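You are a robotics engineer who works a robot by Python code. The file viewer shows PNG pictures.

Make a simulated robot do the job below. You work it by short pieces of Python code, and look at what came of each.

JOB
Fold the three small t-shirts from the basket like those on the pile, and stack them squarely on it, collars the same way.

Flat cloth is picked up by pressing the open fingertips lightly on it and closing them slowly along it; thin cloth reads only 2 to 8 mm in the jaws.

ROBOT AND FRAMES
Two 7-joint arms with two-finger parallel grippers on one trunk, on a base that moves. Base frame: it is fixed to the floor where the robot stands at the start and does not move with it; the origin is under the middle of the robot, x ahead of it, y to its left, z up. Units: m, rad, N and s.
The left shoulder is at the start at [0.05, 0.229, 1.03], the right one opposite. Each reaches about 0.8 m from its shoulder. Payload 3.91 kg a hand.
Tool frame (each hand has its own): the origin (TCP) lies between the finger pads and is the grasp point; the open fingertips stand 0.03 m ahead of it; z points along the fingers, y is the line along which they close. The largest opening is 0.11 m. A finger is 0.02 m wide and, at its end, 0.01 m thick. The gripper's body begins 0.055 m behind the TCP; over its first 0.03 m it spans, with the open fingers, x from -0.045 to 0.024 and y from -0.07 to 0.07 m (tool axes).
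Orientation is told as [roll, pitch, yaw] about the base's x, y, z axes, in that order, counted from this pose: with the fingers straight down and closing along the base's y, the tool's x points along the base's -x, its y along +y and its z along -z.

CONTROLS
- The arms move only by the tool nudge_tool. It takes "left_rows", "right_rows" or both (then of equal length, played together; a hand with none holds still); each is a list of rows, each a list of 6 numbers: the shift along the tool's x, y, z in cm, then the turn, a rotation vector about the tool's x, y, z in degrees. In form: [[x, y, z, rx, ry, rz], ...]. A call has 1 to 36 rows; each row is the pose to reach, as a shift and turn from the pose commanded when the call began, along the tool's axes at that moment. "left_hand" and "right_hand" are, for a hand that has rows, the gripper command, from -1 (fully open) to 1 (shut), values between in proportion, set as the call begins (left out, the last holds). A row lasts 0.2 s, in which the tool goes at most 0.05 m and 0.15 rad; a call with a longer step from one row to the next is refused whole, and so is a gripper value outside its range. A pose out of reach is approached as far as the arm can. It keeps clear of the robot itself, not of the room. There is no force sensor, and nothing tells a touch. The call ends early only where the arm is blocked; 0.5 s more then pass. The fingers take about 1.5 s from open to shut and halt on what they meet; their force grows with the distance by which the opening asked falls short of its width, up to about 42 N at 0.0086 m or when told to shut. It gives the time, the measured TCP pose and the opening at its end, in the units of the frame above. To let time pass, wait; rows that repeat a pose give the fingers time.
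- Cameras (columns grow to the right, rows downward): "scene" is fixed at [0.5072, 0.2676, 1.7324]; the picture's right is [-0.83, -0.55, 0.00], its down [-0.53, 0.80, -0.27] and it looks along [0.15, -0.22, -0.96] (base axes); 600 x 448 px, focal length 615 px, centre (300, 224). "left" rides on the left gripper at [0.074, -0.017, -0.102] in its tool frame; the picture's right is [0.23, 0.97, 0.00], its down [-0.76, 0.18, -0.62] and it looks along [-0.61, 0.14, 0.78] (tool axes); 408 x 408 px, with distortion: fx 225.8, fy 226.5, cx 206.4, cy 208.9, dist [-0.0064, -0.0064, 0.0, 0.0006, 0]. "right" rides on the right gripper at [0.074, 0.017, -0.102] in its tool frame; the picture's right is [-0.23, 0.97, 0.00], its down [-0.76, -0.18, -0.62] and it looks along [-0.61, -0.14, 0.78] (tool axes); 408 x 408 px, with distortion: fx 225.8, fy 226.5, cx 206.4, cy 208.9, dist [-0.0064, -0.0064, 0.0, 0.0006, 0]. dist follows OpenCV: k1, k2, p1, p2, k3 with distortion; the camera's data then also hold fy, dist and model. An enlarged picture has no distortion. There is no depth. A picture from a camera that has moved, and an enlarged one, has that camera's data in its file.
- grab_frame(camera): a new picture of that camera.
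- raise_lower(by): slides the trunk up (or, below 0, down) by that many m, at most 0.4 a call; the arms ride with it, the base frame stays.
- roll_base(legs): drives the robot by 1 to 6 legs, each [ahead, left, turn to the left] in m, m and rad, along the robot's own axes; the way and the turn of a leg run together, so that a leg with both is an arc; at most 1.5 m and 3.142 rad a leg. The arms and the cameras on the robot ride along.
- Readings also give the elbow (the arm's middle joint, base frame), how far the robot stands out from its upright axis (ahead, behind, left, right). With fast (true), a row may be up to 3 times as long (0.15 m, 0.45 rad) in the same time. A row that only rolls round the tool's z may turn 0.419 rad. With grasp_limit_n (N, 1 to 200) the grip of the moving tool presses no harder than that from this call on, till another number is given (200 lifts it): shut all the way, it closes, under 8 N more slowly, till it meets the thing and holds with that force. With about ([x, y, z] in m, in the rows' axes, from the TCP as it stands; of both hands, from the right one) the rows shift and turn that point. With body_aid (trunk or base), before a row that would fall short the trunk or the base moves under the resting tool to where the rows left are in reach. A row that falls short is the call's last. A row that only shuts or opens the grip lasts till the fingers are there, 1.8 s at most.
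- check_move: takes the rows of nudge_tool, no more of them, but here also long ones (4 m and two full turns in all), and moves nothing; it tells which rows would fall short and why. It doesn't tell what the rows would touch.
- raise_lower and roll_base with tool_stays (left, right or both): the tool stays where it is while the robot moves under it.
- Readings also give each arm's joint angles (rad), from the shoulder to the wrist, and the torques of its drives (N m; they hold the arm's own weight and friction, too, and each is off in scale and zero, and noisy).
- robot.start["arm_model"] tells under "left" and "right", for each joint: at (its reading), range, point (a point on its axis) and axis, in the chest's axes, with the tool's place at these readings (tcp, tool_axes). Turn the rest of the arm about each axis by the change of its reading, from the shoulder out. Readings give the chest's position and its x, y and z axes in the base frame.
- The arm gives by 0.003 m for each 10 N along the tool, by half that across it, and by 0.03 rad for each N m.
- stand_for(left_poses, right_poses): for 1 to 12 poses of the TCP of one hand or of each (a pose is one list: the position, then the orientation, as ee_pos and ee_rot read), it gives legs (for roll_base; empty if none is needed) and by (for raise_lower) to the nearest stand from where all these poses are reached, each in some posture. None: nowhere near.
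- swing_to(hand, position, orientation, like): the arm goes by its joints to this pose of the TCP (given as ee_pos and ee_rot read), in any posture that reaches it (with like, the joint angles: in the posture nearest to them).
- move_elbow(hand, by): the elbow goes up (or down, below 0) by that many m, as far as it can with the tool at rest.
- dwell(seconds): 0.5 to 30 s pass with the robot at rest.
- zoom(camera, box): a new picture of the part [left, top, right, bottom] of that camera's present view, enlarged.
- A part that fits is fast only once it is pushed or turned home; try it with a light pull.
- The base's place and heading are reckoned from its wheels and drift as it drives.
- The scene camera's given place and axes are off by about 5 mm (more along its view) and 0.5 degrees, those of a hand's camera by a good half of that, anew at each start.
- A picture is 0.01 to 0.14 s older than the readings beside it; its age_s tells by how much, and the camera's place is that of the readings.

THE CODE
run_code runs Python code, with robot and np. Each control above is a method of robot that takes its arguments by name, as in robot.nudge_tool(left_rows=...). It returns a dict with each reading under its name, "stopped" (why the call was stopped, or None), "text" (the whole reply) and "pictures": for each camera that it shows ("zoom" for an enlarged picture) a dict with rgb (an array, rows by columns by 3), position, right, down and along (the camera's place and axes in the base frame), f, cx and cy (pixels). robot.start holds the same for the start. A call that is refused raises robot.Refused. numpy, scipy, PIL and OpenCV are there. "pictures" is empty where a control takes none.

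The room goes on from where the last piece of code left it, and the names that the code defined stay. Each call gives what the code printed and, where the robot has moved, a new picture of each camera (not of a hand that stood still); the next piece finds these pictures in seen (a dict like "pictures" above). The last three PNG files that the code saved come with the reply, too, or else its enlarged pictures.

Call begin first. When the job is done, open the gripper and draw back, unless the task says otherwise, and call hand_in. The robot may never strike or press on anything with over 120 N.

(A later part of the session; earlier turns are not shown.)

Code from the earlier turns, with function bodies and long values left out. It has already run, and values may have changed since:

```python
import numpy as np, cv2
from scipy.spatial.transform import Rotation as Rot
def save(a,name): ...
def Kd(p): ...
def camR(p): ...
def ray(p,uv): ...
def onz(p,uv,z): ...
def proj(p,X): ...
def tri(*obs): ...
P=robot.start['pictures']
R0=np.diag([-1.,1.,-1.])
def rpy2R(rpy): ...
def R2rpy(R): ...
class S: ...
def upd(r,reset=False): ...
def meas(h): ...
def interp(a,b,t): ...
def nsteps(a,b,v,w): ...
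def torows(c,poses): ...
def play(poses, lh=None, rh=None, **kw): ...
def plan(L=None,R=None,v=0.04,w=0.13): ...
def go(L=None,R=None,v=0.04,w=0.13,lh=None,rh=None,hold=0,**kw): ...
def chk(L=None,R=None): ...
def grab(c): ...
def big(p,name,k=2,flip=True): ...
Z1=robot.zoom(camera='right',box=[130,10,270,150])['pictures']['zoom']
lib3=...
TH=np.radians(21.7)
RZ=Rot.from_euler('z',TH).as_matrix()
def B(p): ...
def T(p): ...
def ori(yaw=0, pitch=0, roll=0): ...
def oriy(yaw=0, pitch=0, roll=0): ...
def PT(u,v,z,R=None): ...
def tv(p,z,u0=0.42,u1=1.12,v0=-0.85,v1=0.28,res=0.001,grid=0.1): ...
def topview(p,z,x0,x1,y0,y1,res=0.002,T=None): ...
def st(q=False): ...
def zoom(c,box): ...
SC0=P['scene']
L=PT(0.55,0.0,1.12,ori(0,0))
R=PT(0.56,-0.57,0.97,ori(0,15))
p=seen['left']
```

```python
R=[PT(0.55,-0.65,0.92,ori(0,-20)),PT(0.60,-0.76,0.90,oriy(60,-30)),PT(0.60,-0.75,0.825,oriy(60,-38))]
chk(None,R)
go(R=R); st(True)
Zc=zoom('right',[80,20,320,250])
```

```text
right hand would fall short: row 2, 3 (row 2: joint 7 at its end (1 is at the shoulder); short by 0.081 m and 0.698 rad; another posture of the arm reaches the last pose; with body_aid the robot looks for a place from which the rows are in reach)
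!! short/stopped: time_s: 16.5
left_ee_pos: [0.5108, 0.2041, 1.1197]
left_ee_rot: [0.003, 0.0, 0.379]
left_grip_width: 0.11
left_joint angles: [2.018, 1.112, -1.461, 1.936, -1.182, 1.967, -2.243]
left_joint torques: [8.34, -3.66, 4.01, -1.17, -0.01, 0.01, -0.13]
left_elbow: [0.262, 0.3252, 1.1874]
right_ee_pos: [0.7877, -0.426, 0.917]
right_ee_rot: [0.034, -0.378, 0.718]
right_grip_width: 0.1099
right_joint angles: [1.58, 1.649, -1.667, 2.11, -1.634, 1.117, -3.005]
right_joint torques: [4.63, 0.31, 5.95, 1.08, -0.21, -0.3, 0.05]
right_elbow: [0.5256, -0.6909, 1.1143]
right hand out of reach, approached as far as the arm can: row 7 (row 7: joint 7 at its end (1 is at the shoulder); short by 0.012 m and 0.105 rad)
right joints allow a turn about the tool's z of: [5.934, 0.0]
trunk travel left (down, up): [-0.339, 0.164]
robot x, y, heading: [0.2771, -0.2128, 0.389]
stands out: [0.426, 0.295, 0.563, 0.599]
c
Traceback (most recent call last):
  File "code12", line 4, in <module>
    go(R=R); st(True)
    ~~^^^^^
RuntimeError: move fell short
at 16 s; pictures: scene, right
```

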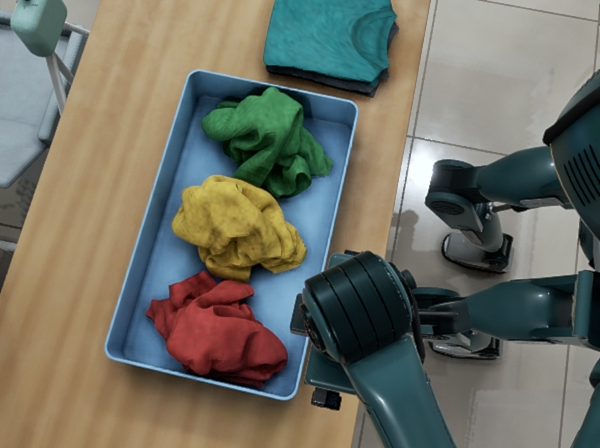

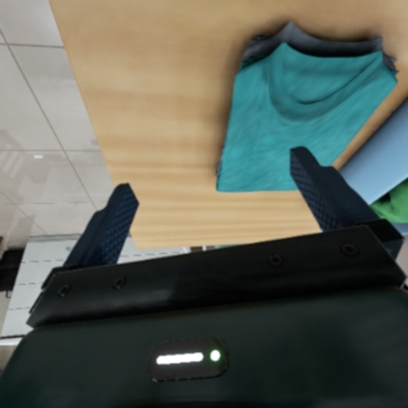

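```python
lib4=r'''
def okmove(poses,**kw):
    n=len(next(iter(poses.values())))
    idx=list(range(n)) if n<=36 else sorted(set(np.round(np.linspace(0,n-1,36)).astype(int)))
    a={h+'_rows':torows(S.cmd[h],[poses[h][i] for i in idx]) for h in poses}
    t=robot.check_move(**a)['text']
    return ('every row is in reach' in t),t
def go(L=None,R=None,v=0.04,w=0.13,lh=None,rh=None,hold=0,check=True,**kw):
    poses=plan(L,R,v,w)
    if check:
        ok,t=okmove(poses)
        if not ok: raise RuntimeError('not moved: '+t)
    for h in poses: poses[h]+=[poses[h][-1]]*hold
    return play(poses,lh,rh,**kw)
def gcmd(w): return float(np.clip(1-2*w/0.11,-1,1))
def grip(lw=None,rw=None,n=1,**kw):
    poses={}
    if lw is not None: poses['left']=[S.cmd['left']]*n
    if rw is not None: poses['right']=[S.cmd['right']]*n
    return play(poses,None if lw is None else gcmd(lw),None if rw is None else gcmd(rw),**kw)
def roll(a=0,l=0,t=0,**kw):
    return upd(robot.roll_base(legs=[[float(a),float(l),float(t)]],**kw),True)
def baseT():
    b=S.last['robot x, y, heading']; q=T([b[0],b[1],0]); return q[0],q[1],b[2]-TH
def goto(u,v,**kw):
    bu,bv,h=baseT(); d=np.array([u-bu,v-bv]); c,s=np.cos(h),np.sin(h)
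    return roll(c*d[0]+s*d[1],-s*d[0]+c*d[1],-h if abs(h)>0.015 else 0,**kw)
def trunk(z,**kw):
    return upd(robot.raise_lower(by=float(z-S.last['chest position'][2]),**kw),True)
'''
open('lib4.py','w').write(lib4); exec(lib4)
go(R=PT(0.60,-0.5,1.05,ori(0,0)))
goto(0.215,-0.165); st()
go(PT(0.72,0.07,1.05,ori(0,0)),PT(0.72,-0.40,1.05,ori(0,0))); st(True)
pl,pr=grab('left'),grab('right')
save(np.vstack([tv(p,0.845,0.5,0.95,-0.55,0.2,grid=0.05) for p in (SC0,pl,pr)]),'a.png')
```

```text
t 22.4 stopped stopped in leg 1: the robot was blocked (the scanner: something stands in the base's way); the commanded pose is now the measured one base T [ 0.2045 -0.2309] 0.8 chest z 1.118
  left [0.5683 0.0676 1.1184] rpy [0.2 0.  0. ] w 0.11 err mm [0. 0. 0.] elb [0.3863 0.2698 1.1861] 
  right [ 0.6179 -0.4328  1.0477] rpy [-0.3  0.3  0.1] w 0.1099 err mm [0. 0. 0.] elb [ 0.4592 -0.6814  1.1871] 
t 23.9 stopped None base T [ 0.2046 -0.2309] 0.8 chest z 1.1183
  left [0.7189 0.0686 1.0511] rpy [ 0.1  0.1 -0.1] w 0.11 err mm [-1.1 -1.4  1.1] elb [0.4675 0.2135 1.1799] [1.848, 0.813, -1.609, 1.396, -1.41, 1.766, -2.56]
  right [ 0.7186 -0.4001  1.0512] rpy [-0.2  0.2  0.1] w 0.1099 err mm [-1.4 -0.1  1.2] elb [ 0.514  -0.6107  1.1915] [1.841, 0.592, -1.592, 1.433, -1.365, 1.735, -2.276]
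at 24 s; pictures: scene, right, left, a.png
```

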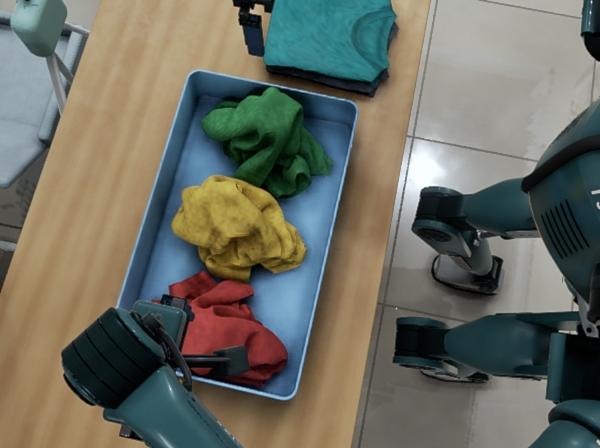

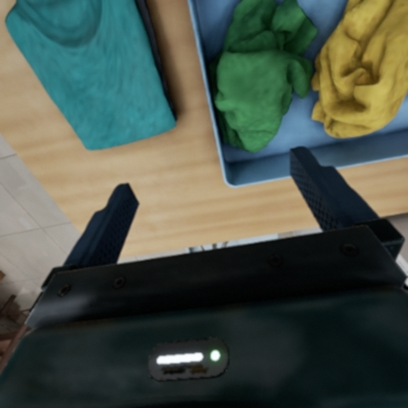

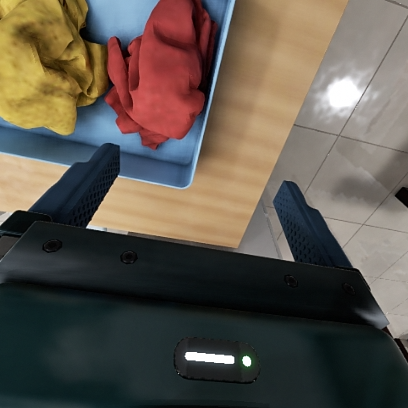

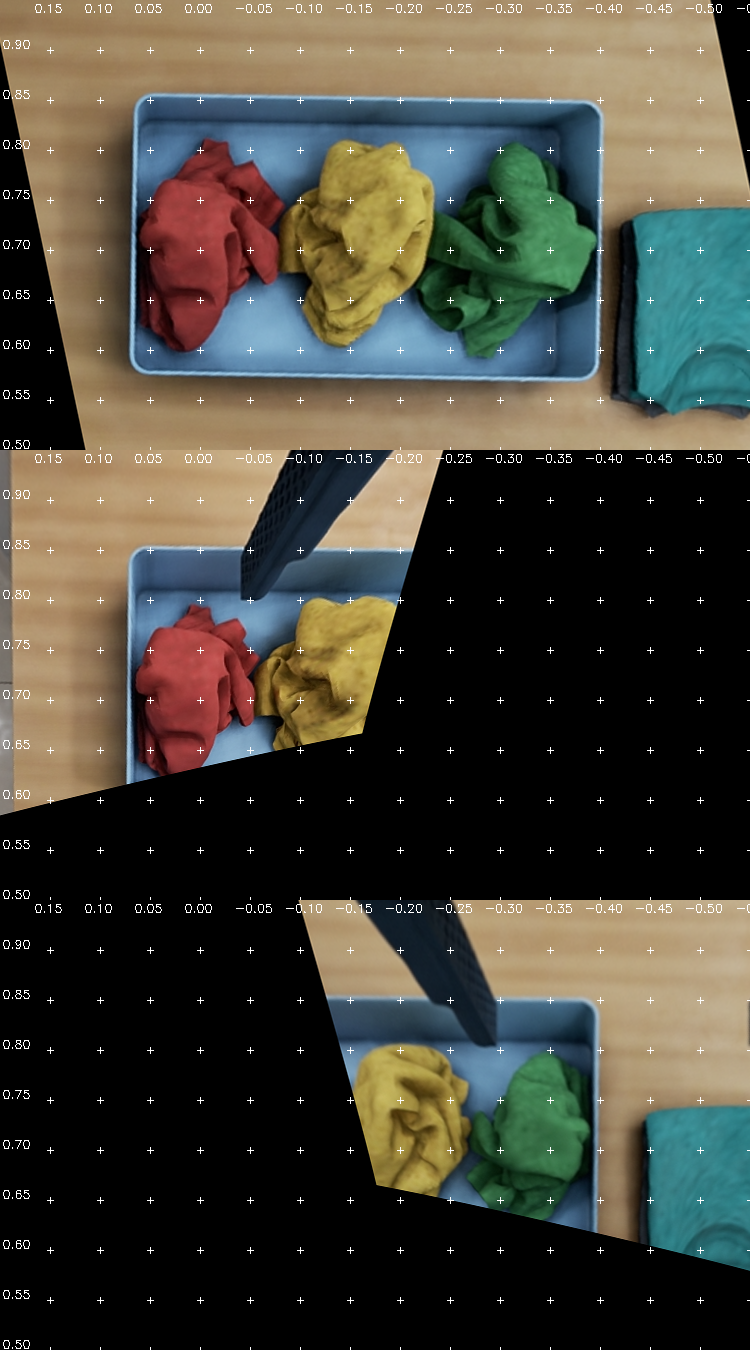

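```python
BASKET0=dict(u=(0.574,0.853),v=(-0.399,0.071))
roll(-0.015,0); goto(0.19,-0.164); st()
trunk(1.08)
L=PT(0.675,0.070,0.92,ori(0,-22)); R=PT(0.672,-0.397,0.92,ori(0,-22))
go(L,R,lh=gcmd(0.035),rh=gcmd(0.035),hold=3); st(True)
chk(PT(0.89,0.07,0.85,ori(0,-22)),PT(0.89,-0.397,0.85,ori(0,-22)))
```

```text
t 26.8 stopped None base T [ 0.19   -0.1691] 0.6 chest z 1.1188
  left [0.7102 0.1358 1.0507] rpy [0.  0.  0.1] w 0.11 err mm [0. 0. 0.] elb [0.4532 0.2835 1.1775] 
  right [ 0.7093 -0.3324  1.0512] rpy [-0.2 -0.1  0.2] w 0.1099 err mm [0. 0. 0.] elb [ 0.5054 -0.5471  1.1907] 
t 29.2 stopped None base T [ 0.19   -0.1688] 0.6 chest z 1.0811
  left [0.6732 0.0691 0.919 ] rpy [  0.1 -22.1  -0.1] w 0.0353 err mm [-1.8 -0.9 -1. ] elb [0.426  0.311  1.1008] [1.684, 0.97, -1.663, 1.995, -1.843, 1.346, -2.096]
  right [ 0.6706 -0.3966  0.9214] rpy [ -0.1 -21.8   0.1] w 0.035 err mm [-1.4  0.4  1.4] elb [ 0.4284 -0.6436  1.1052] [1.705, 1.014, -1.676, 2.028, -1.834, 1.356, -2.079]
every row is in reach
at 29 s; pictures: scene, right, left
```

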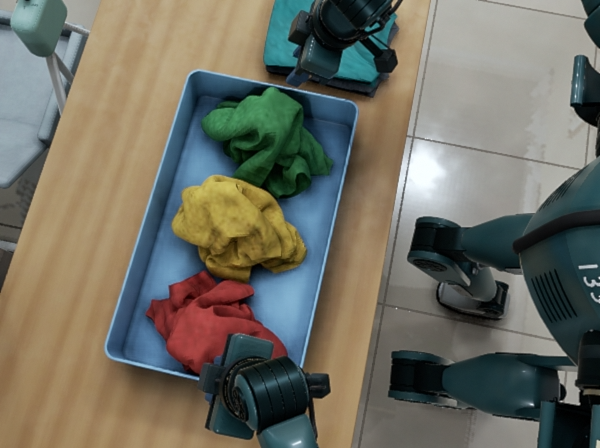

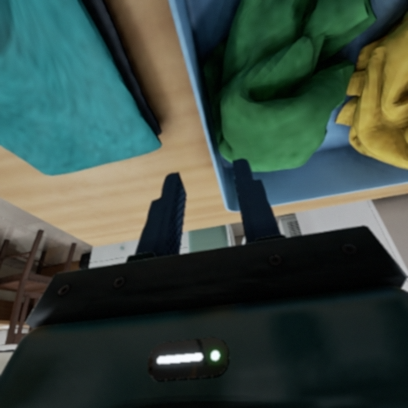

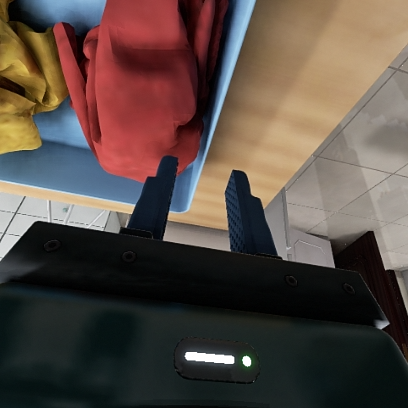

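```python
print(T(onz(seen['right'],(205,125),0.845)),T(onz(seen['left'],(208,140),0.845)))
go(PT(0.675,0.070,0.842),PT(0.672,-0.396,0.842),v=0.015); st()
```

```text
[ 0.683  -0.3934  0.845 ] [0.6986 0.0708 0.845 ]
t 30.9 stopped None base T [ 0.19   -0.1688] 0.6 chest z 1.0887
  left [0.6737 0.0707 0.8402] rpy [  0.1 -22.   -0.2] w 0.0353 err mm [-1.3  0.7 -1.8] elb [0.4295 0.3081 1.072 ] 
  right [ 0.6711 -0.396   0.8427] rpy [ -0.1 -21.7   0.1] w 0.035 err mm [-0.9 -0.   0.7] elb [ 0.4333 -0.6391  1.0777]
at 31 s; pictures: scene, right, left
```

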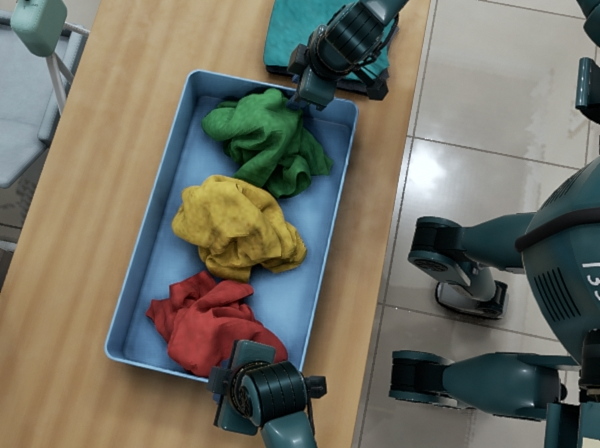

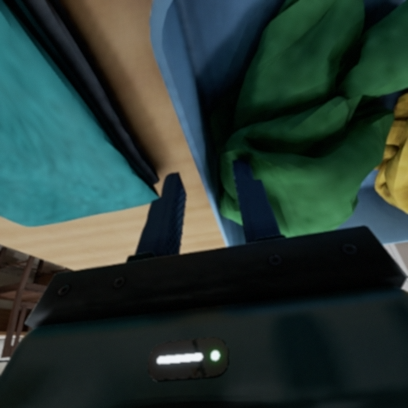

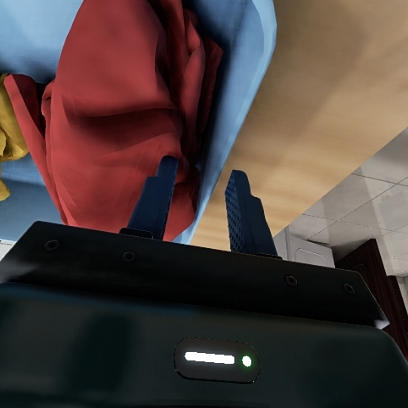

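```python
grip(0,0,n=3); st(); print(S.last['left_joint torques'],S.last['right_joint torques'])
go(PT(0.675,0.070,0.848),PT(0.672,-0.396,0.848),v=0.003); st(); print(S.last['left_joint torques'],S.last['right_joint torques'])
```

```text
t 32.6 stopped None base T [ 0.19   -0.1688] 0.6 chest z 1.0886
  left [0.6736 0.0725 0.8414] rpy [  0.2 -22.   -0.2] w 0.0035 err mm [-1.4  2.5 -0.6] elb [0.4264 0.3126 1.0732] 
  right [ 0.6719 -0.3987  0.843 ] rpy [ -0.3 -21.7  -0.2] w 0.0039 err mm [-0.1 -2.7  1. ] elb [ 0.4345 -0.6374  1.0792] 
[10.41, -2.73, 5.14, 1.52, 0.15, -0.91, -0.03] [10.56, -2.05, 6.46, 2.36, -0.09, -1.05, -0.04]
t 33.5 stopped None base T [ 0.19   -0.1688] 0.6 chest z 1.0885
  left [0.6737 0.0726 0.8457] rpy [  0.3 -21.7  -0.3] w 0.0035 err mm [-1.3  2.6 -2.3] elb [0.4253 0.3114 1.0753] 
  right [ 0.673  -0.3977  0.8462] rpy [ -0.2 -21.3  -0.2] w 0.0039 err mm [ 1.  -1.7 -1.8] elb [ 0.4335 -0.6411  1.0798] 
[11.93, -2.3, 6.19, 1.4, -0.14, -0.93, -0.02] [11.93, -1.84, 7.86, 2.71, -0.26, -1.28, -0.1]
at 33 s; pictures: scene, right, left
```

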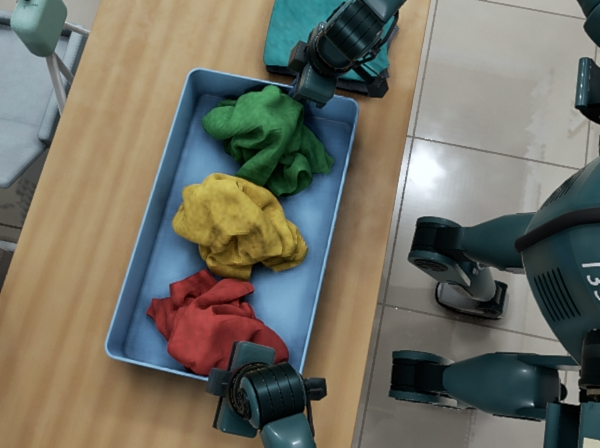

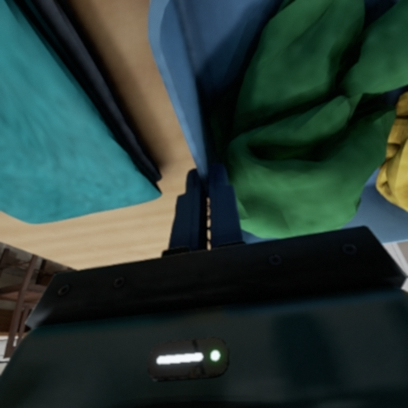

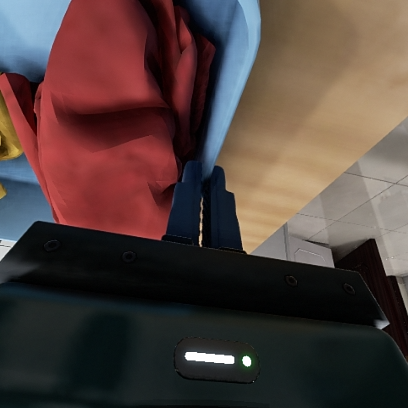

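```python
go(PT(0.675,0.072,0.865),PT(0.672,-0.398,0.865),v=0.008); st()
go(PT(0.89,0.072,0.865),PT(0.889,-0.398,0.865),v=0.02); st(True)
save(tv(grab('scene'),0.865),'a.png')
```

```text
t 35.0 stopped None base T [ 0.19   -0.1688] 0.6 chest z 1.0886
  left [0.6727 0.0724 0.8638] rpy [  0.2 -21.7  -0.3] w 0.0035 err mm [-2.3  0.4 -1.2] elb [0.4224 0.3118 1.0802] 
  right [ 0.6727 -0.3979  0.8637] rpy [ -0.1 -21.4  -0.2] w 0.0039 err mm [ 0.7  0.1 -1.3] elb [ 0.433  -0.6413  1.0865] 
t 37.7 stopped None base T [ 0.19   -0.1688] 0.6 chest z 1.0886
  left [0.8895 0.074  0.8639] rpy [ -0.  -21.7  -0.1] w 0.0035 err mm [-0.5  2.  -1.1] elb [0.5316 0.1641 1.0654] [1.494, 0.368, -1.587, 0.749, -1.735, 1.136, -2.738]
  right [ 0.8911 -0.397   0.8655] rpy [ -0.1 -21.4   0.1] w 0.0039 err mm [2.1 1.  0.5] elb [ 0.539  -0.4933  1.0701] [1.504, 0.412, -1.609, 0.791, -1.723, 1.138, -2.707]
at 38 s; pictures: scene, right, left, a.png
```

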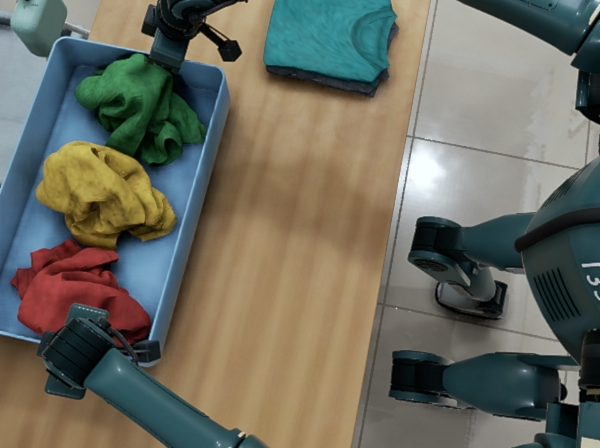

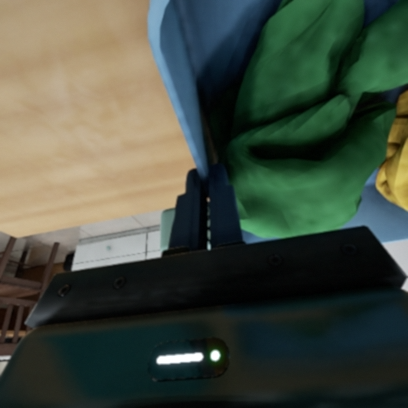

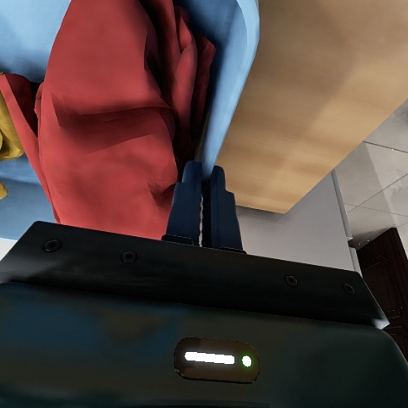

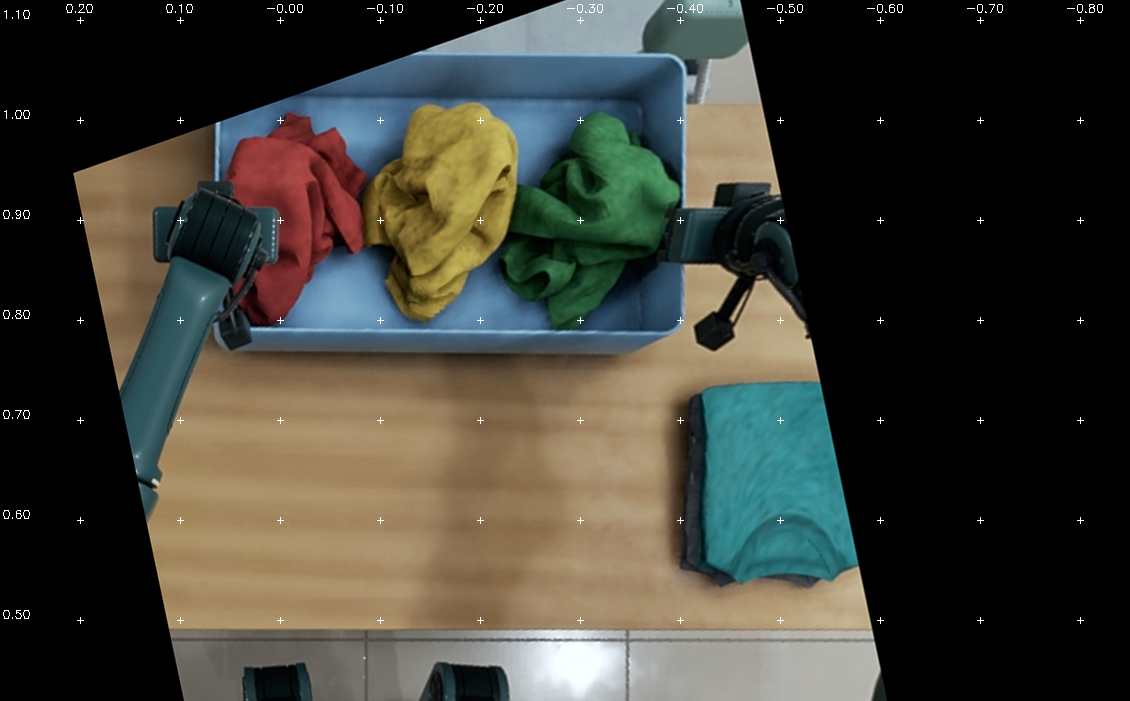

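```python
goto(0.19,-0.39); st()
goto(0.19,-0.615); st()
```

```text
t 52.4 stopped None base T [ 0.1907 -0.3901] 0.8 chest z 1.0895
  left [ 0.8894 -0.1523  0.864 ] rpy [  0.1 -21.8  -0.2] w 0.0035 err mm [0. 0. 0.] elb [ 0.5335 -0.0631  1.0681] 
  right [ 0.8908 -0.6228  0.8663] rpy [ -0.1 -21.7  -0.1] w 0.0039 err mm [0. 0. 0.] elb [ 0.5378 -0.7216  1.0677] 
t 66.8 stopped None base T [ 0.1907 -0.6158] 0.8 chest z 1.0893
  left [ 0.8876 -0.3808  0.8638] rpy [  0.1 -21.9  -0.3] w 0.0035 err mm [0. 0. 0.] elb [ 0.5301 -0.2924  1.0649] 
  right [ 0.887  -0.8517  0.8646] rpy [  0.  -21.8  -0.1] w 0.0039 err mm [0. 0. 0.] elb [ 0.5337 -0.9493  1.0701]
at 67 s; pictures: scene, right, left
```

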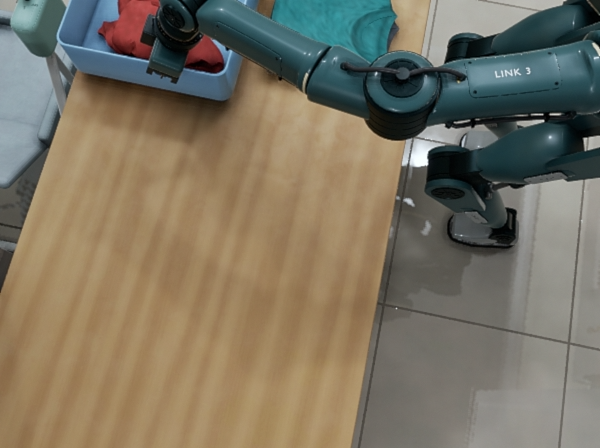

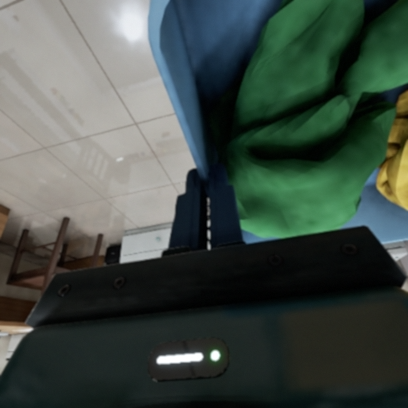

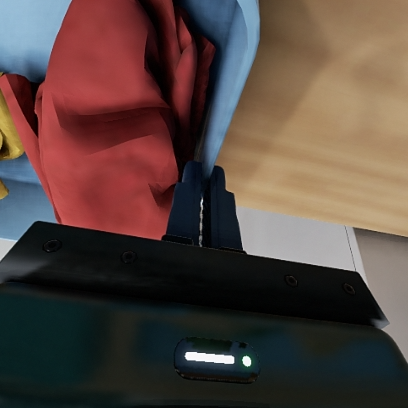

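```python
def rel(h,d,R=None): return (S.cmd[h][0]+B(d),R)
print(T(onz(seen['scene'],(228,100),0.78)))
go(rel('left',[0,0,-0.022]),rel('right',[0,0,-0.022]),v=0.005); st()
grip(0.022,0.022,n=3)
go(rel('left',[-0.02,0,0.12]),rel('right',[-0.02,0,0.12]),v=0.02); st()
```

```text
[ 0.7901 -0.3892  0.78  ]
t 68.7 stopped None base T [ 0.1907 -0.6156] 0.8 chest z 1.0893
  left [ 0.887  -0.3797  0.8423] rpy [  0.1 -21.9  -0.3] w 0.0035 err mm [-0.6  1.1  0.5] elb [ 0.5306 -0.2939  1.0553] 
  right [ 0.8858 -0.8523  0.844 ] rpy [ -0.1 -21.8  -0.2] w 0.0039 err mm [-1.2 -0.6  1.4] elb [ 0.5352 -0.9489  1.0596] 
t 71.6 stopped None base T [ 0.1907 -0.6156] 0.8 chest z 1.0892
  left [ 0.8667 -0.3814  0.9618] rpy [  0.1 -21.9  -0.3] w 0.0215 err mm [-0.9 -0.6  0. ] elb [ 0.5178 -0.2617  1.1147] 
  right [ 0.8662 -0.8515  0.9638] rpy [ -0.1 -21.8  -0.2] w 0.0218 err mm [-0.8  0.2  1.2] elb [ 0.5262 -0.9752  1.1177]
at 72 s; pictures: scene, right, left
```

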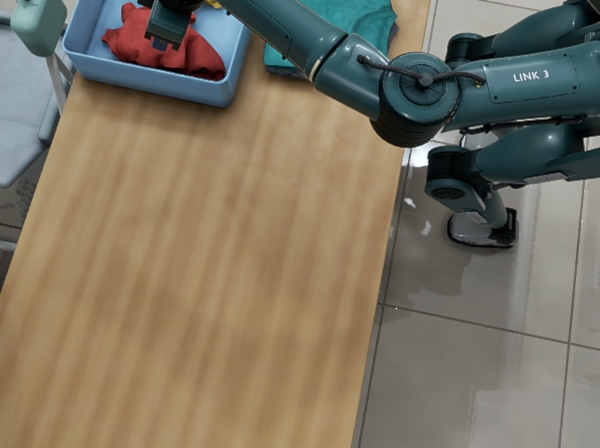

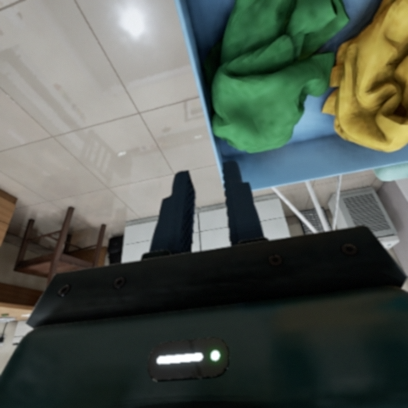

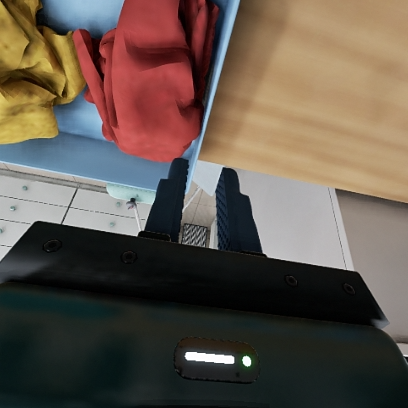

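```python
go(PT(0.66,-0.50,1.0,ori(0,15)),PT(0.66,-0.80,1.0,ori(0,10)),lh=-1,rh=-1,hold=2); st(True)
def zbox(p,pts,m=1.1):
    uv=proj(p,B(pts)); c=(uv.min(0)+uv.max(0))/2; h=(uv.max(0)-uv.min(0))/2*m
    H,W=p['rgb'].shape[:2]
    hh=max(h[1],h[0]*H/W); hw=hh*W/H
    hh=min(hh,H/2); hw=min(hw,W/2)
    cx=np.clip(c[0],hw,W-hw); cy=np.clip(c[1],hh,H-hh)
    return [cx-hw,cy-hh,cx+hw,cy+hh]
def zat(c,u,v,z,r,m=1.0):
    p=grab(c); return zoom(c,zbox(p,[[u+a,v+b,z] for a in(-r,r) for b in (-r,r)],m))
ZL=zat('left',0.635,-0.555,0.785,0.11); ZR=zat('right',0.635,-0.555,0.785,0.11)
save(np.hstack([tv(p,0.785,0.49,0.79,-0.70,-0.42,res=0.0006,grid=0.05) for p in (ZL,ZR,Z1)]),'a.png')
save(np.hstack([ZL['rgb'],ZR['rgb']]),'b.png')
```

```text
t 73.6 stopped None base T [ 0.1907 -0.6156] 0.8 chest z 1.0912
  left [ 0.6586 -0.4982  1.0016] rpy [ 0.3 14.7  0.2] w 0.11 err mm [-1.4  1.8  1.6] elb [ 0.5151 -0.2683  1.1523] [1.78, 0.443, -1.587, 1.395, -1.185, 1.826, -2.155]
  right [ 0.6592 -0.7993  1.0011] rpy [-0.1 10.  -0.2] w 0.1095 err mm [-0.8  0.7  1.1] elb [ 0.4924 -1.0196  1.1355] [1.744, 0.675, -1.515, 1.557, -1.295, 1.841, -2.197]
at 74 s; pictures: scene, right, left, a.png, b.png
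```

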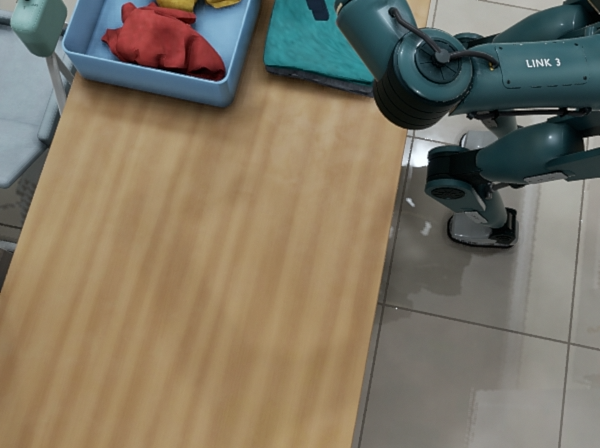

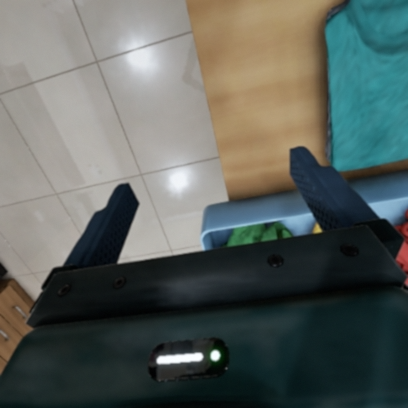

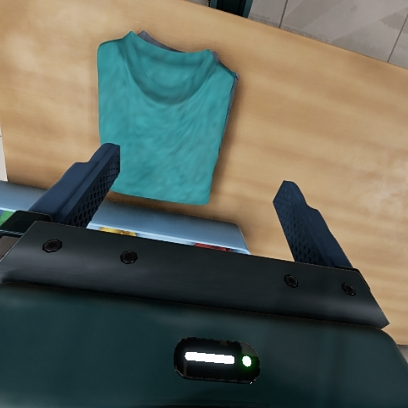

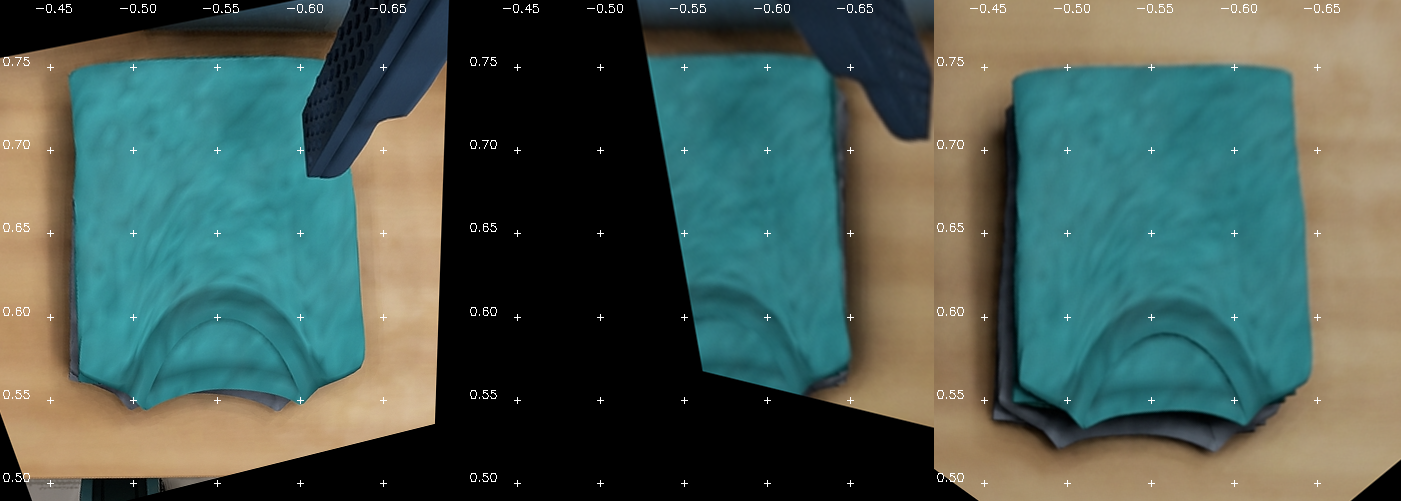

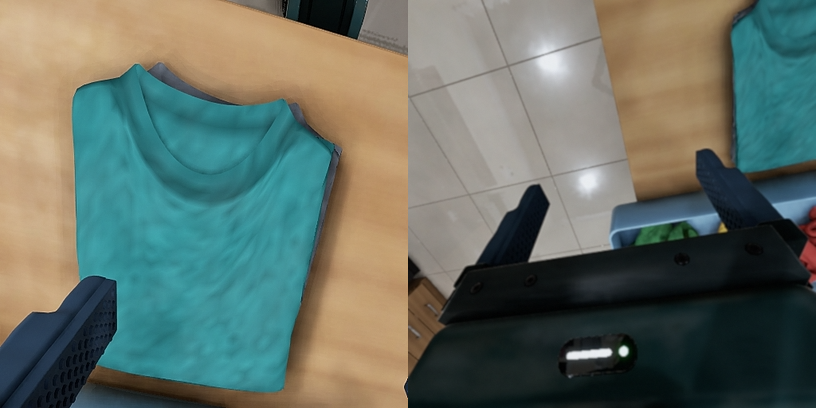

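```python
L=[PT(0.58,-0.40,0.92,oriy(-20,-20)),PT(0.57,-0.40,0.815,oriy(-45,-40))]
try:
    go(L)
except RuntimeError as e: print(e)
st(True)
p=grab('left')
Zs=zoom('left',zbox(p,[[0.53,-0.46,0.76],[0.75,-0.46,0.79],[0.53,-0.62,0.78]]))
Zs2=zoom('left',zbox(p,[[0.53,-0.46,0.76],[0.6,-0.46,0.79],[0.53,-0.52,0.78]]))
big(Zs,'a.png');big(Zs2,'b.png')
```

```text
t 76.2 stopped None base T [ 0.1907 -0.6156] 0.8 chest z 1.0912
  left [ 0.5671 -0.4007  0.8147] rpy [ -0.  -40.1 -45.1] w 0.11 err mm [-2.9 -0.7 -0.3] elb [ 0.3144 -0.0891  1.0633] [1.288, 1.361, -1.789, 2.292, -2.196, 0.571, -2.784]
  right [ 0.6597 -0.7995  1.0012] rpy [-0.  10.  -0.2] w 0.1095 err mm [-0.3  0.5  1.2] elb [ 0.4924 -1.0196  1.1355] [1.744, 0.674, -1.515, 1.555, -1.295, 1.841, -2.199]
at 76 s; pictures: scene, left, a.png, b.png
```

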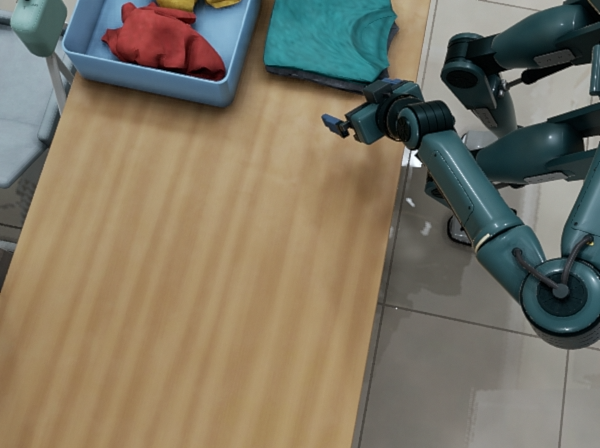

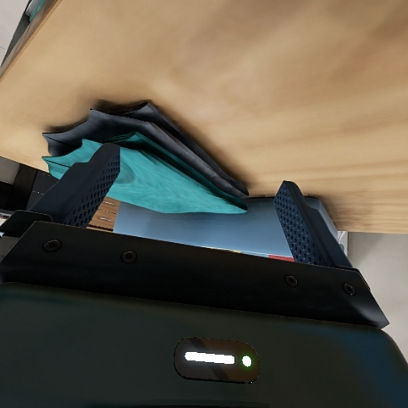

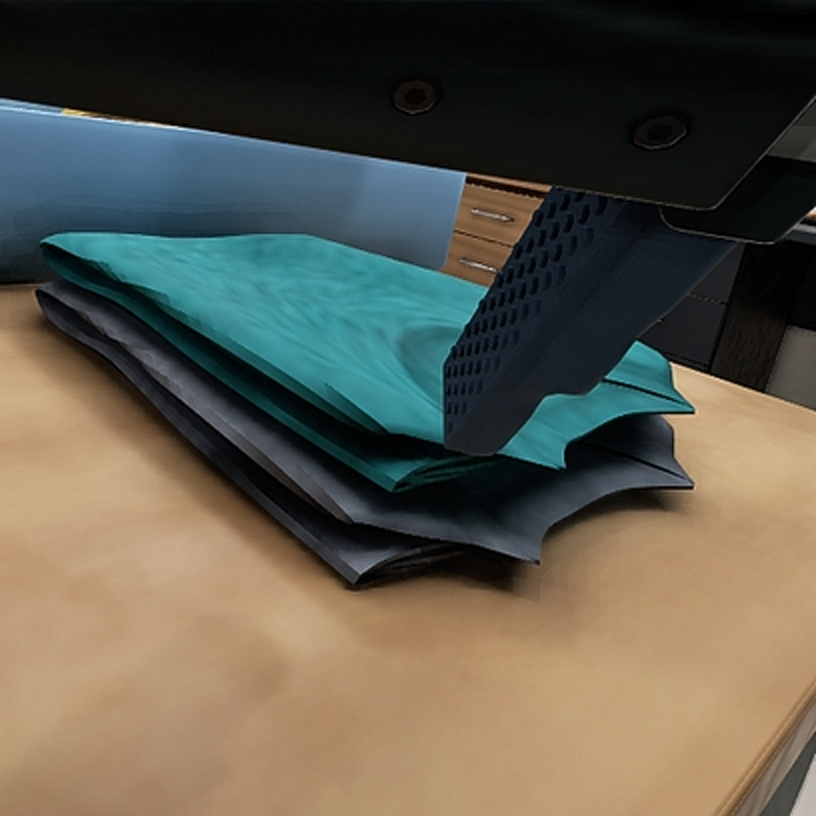

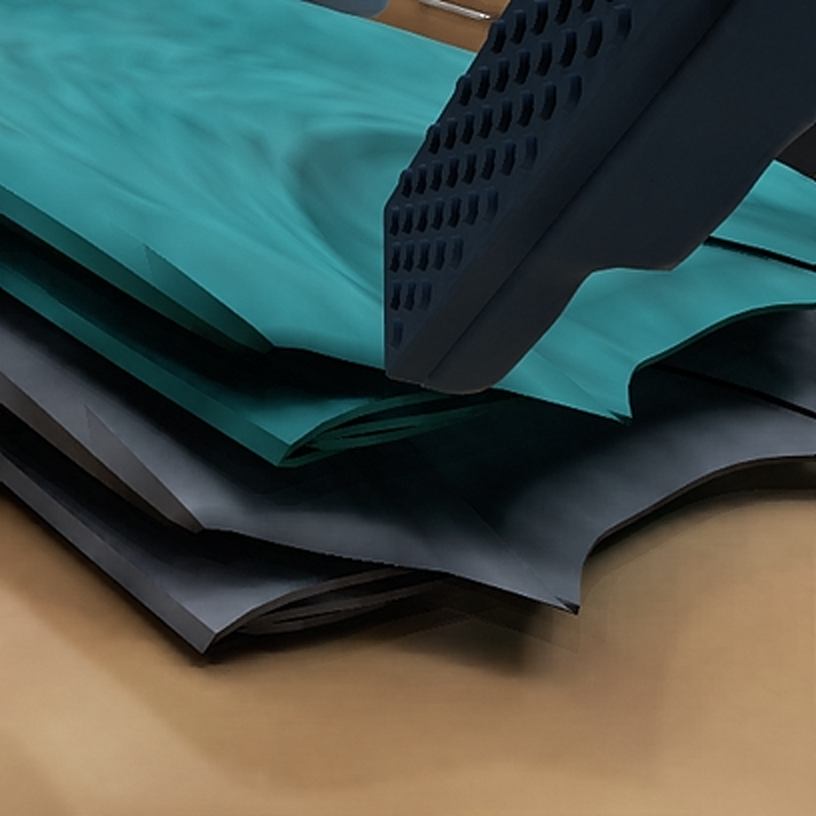

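```python
def probe(h,u,v,z0=0.80,zmin=0.775,step=0.0015,R=None):
    k='L' if h=='left' else 'R'
    go(**{k:PT(u,v,z0,R)},v=0.02,hold=1)
    out=[]; z=z0
    e0=None
    while z>zmin:
        z-=step
        go(**{k:PT(u,v,z)},check=False)
        m=T(meas(h)[0]); tq=S.last[h+'_joint torques']
        out.append((round(z,4),round(m[2],4),tq[0],tq[2]))
        if e0 is None: e0=m[2]-z
        if m[2]-z-e0>0.003: break
    go(**{k:PT(u,v,z0+0.02)},check=False)
    for o in out: print(h,o)
go([PT(0.60,-0.33,0.90,oriy(-20,-20)),PT(0.62,-0.30,0.86,ori(0,0))],[PT(0.6,-0.74,0.95,ori(0,0)),PT(0.6,-0.74,0.88,ori(0,0))],lh=1,rh=1)
probe('left',0.62,-0.30)
probe('right',0.6,-0.74)
```

```text
left (0.7985, np.float64(0.8004), 9.39, 4.4)
left (0.797, np.float64(0.7982), 9.49, 4.41)
left (0.7955, np.float64(0.7951), 9.58, 4.53)
left (0.794, np.float64(0.7949), 9.51, 4.4)
left (0.7925, np.float64(0.7925), 9.5, 4.32)
left (0.791, np.float64(0.792), 9.21, 4.44)
left (0.7895, np.float64(0.7913), 9.48, 4.38)
left (0.788, np.float64(0.7878), 9.3, 4.39)
left (0.7865, np.float64(0.7889), 9.43, 4.57)
left (0.785, np.float64(0.7853), 9.51, 4.55)
left (0.7835, np.float64(0.7843), 9.4, 4.25)
left (0.782, np.float64(0.7843), 9.43, 4.39)
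left (0.7805, np.float64(0.7814), 9.58, 4.41)
left (0.779, np.float64(0.7799), 9.35, 4.34)
left (0.7775, np.float64(0.7779), 9.49, 4.41)
left (0.776, np.float64(0.7771), 9.33, 4.42)
left (0.7745, np.float64(0.7746), 9.49, 4.26)
right (0.7985, np.float64(0.8003), 11.38, 5.66)
right (0.797, np.float64(0.7983), 11.15, 5.74)
right (0.7955, np.float64(0.7951), 11.62, 5.62)
right (0.794, np.float64(0.7954), 11.27, 5.73)
right (0.7925, np.float64(0.7936), 11.45, 5.81)
right (0.791, np.float64(0.7926), 11.26, 5.62)
right (0.7895, np.float64(0.7898), 11.31, 6.07)
right (0.788, np.float64(0.7898), 11.42, 5.61)
right (0.7865, np.float64(0.7869), 11.33, 5.75)
right (0.785, np.float64(0.7871), 11.28, 5.71)
right (0.7835, np.float64(0.785), 11.04, 5.72)
right (0.782, np.float64(0.7834), 11.36, 5.79)
right (0.7805, np.float64(0.7808), 11.59, 5.61)
right (0.779, np.float64(0.7803), 11.35, 5.7)
right (0.7775, np.float64(0.7782), 11.48, 5.47)
right (0.776, np.float64(0.7772), 11.43, 5.67)
right (0.7745, np.float64(0.7769), 11.09, 5.87)
at 99 s; pictures: scene, right, left
```

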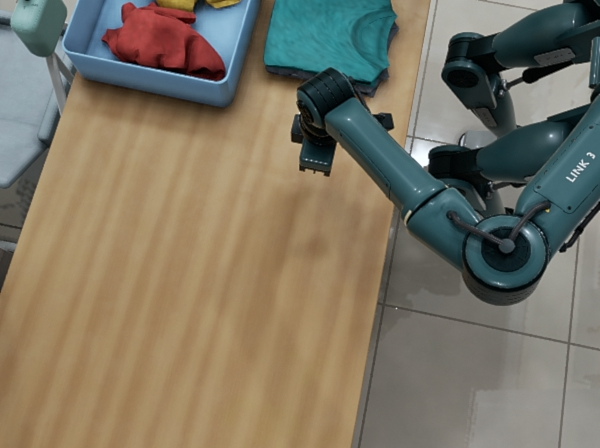

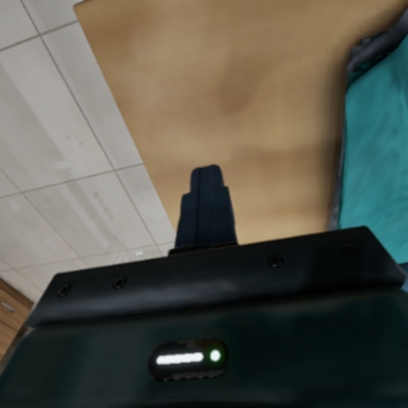

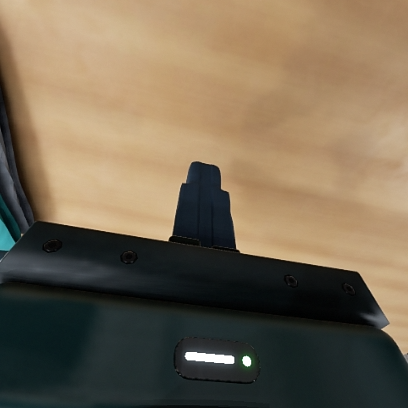

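```python
def probe(h,u,v,z0=0.78,zmin=0.755,step=0.0015,R=None,verbose=True):
    k='L' if h=='left' else 'R'
    go(**{k:PT(u,v,z0,R)},v=0.015,hold=1)
    out=[]; z=z0; t0=None
    while z>zmin:
        z-=step
        go(**{k:PT(u,v,z)},check=False)
        m=T(meas(h)[0]); tq=S.last[h+'_joint torques']
        out.append((round(z,4),round(float(m[2]),4),tq[0],tq[2]))
        if t0 is None: t0=tq[0]
        if t0-tq[0]>3.0 or m[2]-z>0.005: break
    go(**{k:PT(u,v,z0+0.03)},check=False)
    if verbose:
        for o in out: print(h,o)
    return out
probe('left',0.62,-0.30)
probe('right',0.6,-0.74)
```

```text
left (0.7785, 0.78, 9.22, 4.11)
left (0.777, 0.7768, 9.4, 4.43)
left (0.7755, 0.7772, 9.5, 4.44)
left (0.774, 0.7743, 9.55, 4.32)
left (0.7725, 0.7738, 9.43, 4.46)
left (0.771, 0.7718, 9.41, 4.2)
left (0.7695, 0.7705, 9.59, 4.23)
left (0.768, 0.77, 9.11, 4.14)
left (0.7665, 0.77, 8.01, 3.69)
left (0.765, 0.77, 6.8, 2.96)
left (0.7635, 0.77, 6.18, 2.79)
right (0.7785, 0.7799, 11.3, 5.38)
right (0.777, 0.7776, 11.47, 5.89)
right (0.7755, 0.7755, 11.32, 5.66)
right (0.774, 0.7746, 11.24, 5.75)
right (0.7725, 0.7738, 10.97, 5.58)
right (0.771, 0.7719, 11.2, 5.66)
right (0.7695, 0.7712, 11.28, 5.79)
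right (0.768, 0.7696, 10.41, 5.27)
right (0.7665, 0.7696, 9.13, 4.09)
right (0.765, 0.7696, 7.69, 3.22)
at 113 s; pictures: scene, right, left
```

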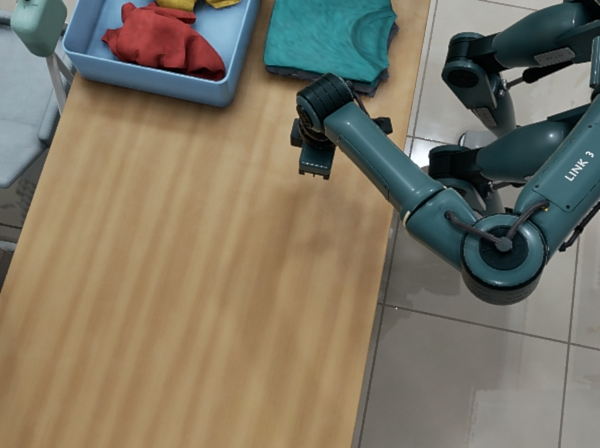

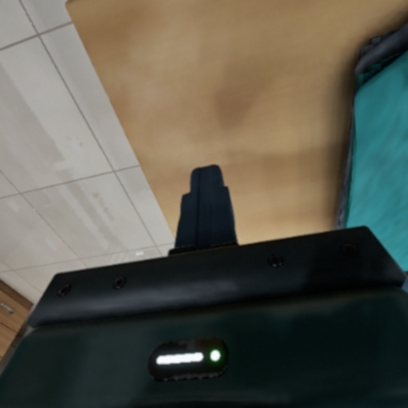

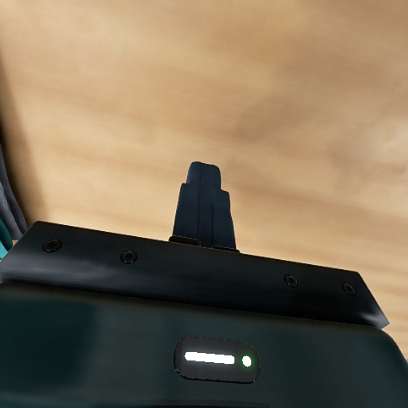

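```python
ZT=0.740; ZC=0.770
go([PT(0.62,-0.33,0.95,ori(0,0)),PT(0.85,-0.46,0.99,ori(0,-10))],[PT(0.6,-0.74,0.95,ori(0,0)),PT(0.80,-0.70,1.0,ori(0,-10))],lh=-1,rh=-1)
st(True)
ZL=zat('left',0.92,-0.45,0.79,0.11); ZR=zat('right',0.92,-0.45,0.79,0.11); ZS=zat('scene',0.92,-0.45,0.79,0.11)
big(ZL,'a.png');big(ZR,'b.png');big(ZS,'c.png',1.5,False)
```

```text
t 115.6 stopped None base T [ 0.1907 -0.6156] 0.8 chest z 1.0965
  left [ 0.849  -0.4611  0.9911] rpy [-0.1 -9.8 -0.1] w 0.11 err mm [-1.  -1.1  1.1] elb [ 0.5393 -0.3448  1.1349] [1.707, 0.183, -1.553, 0.651, -1.595, 1.548, -2.691]
  right [ 0.8013 -0.7002  1.0002] rpy [-0.1 -9.8 -0. ] w 0.1103 err mm [ 1.3 -0.2  0.2] elb [ 0.5404 -0.8945  1.148 ] [1.737, 0.236, -1.555, 0.998, -1.585, 1.583, -2.365]
at 116 s; pictures: scene, right, left, a.png, b.png, c.png
```

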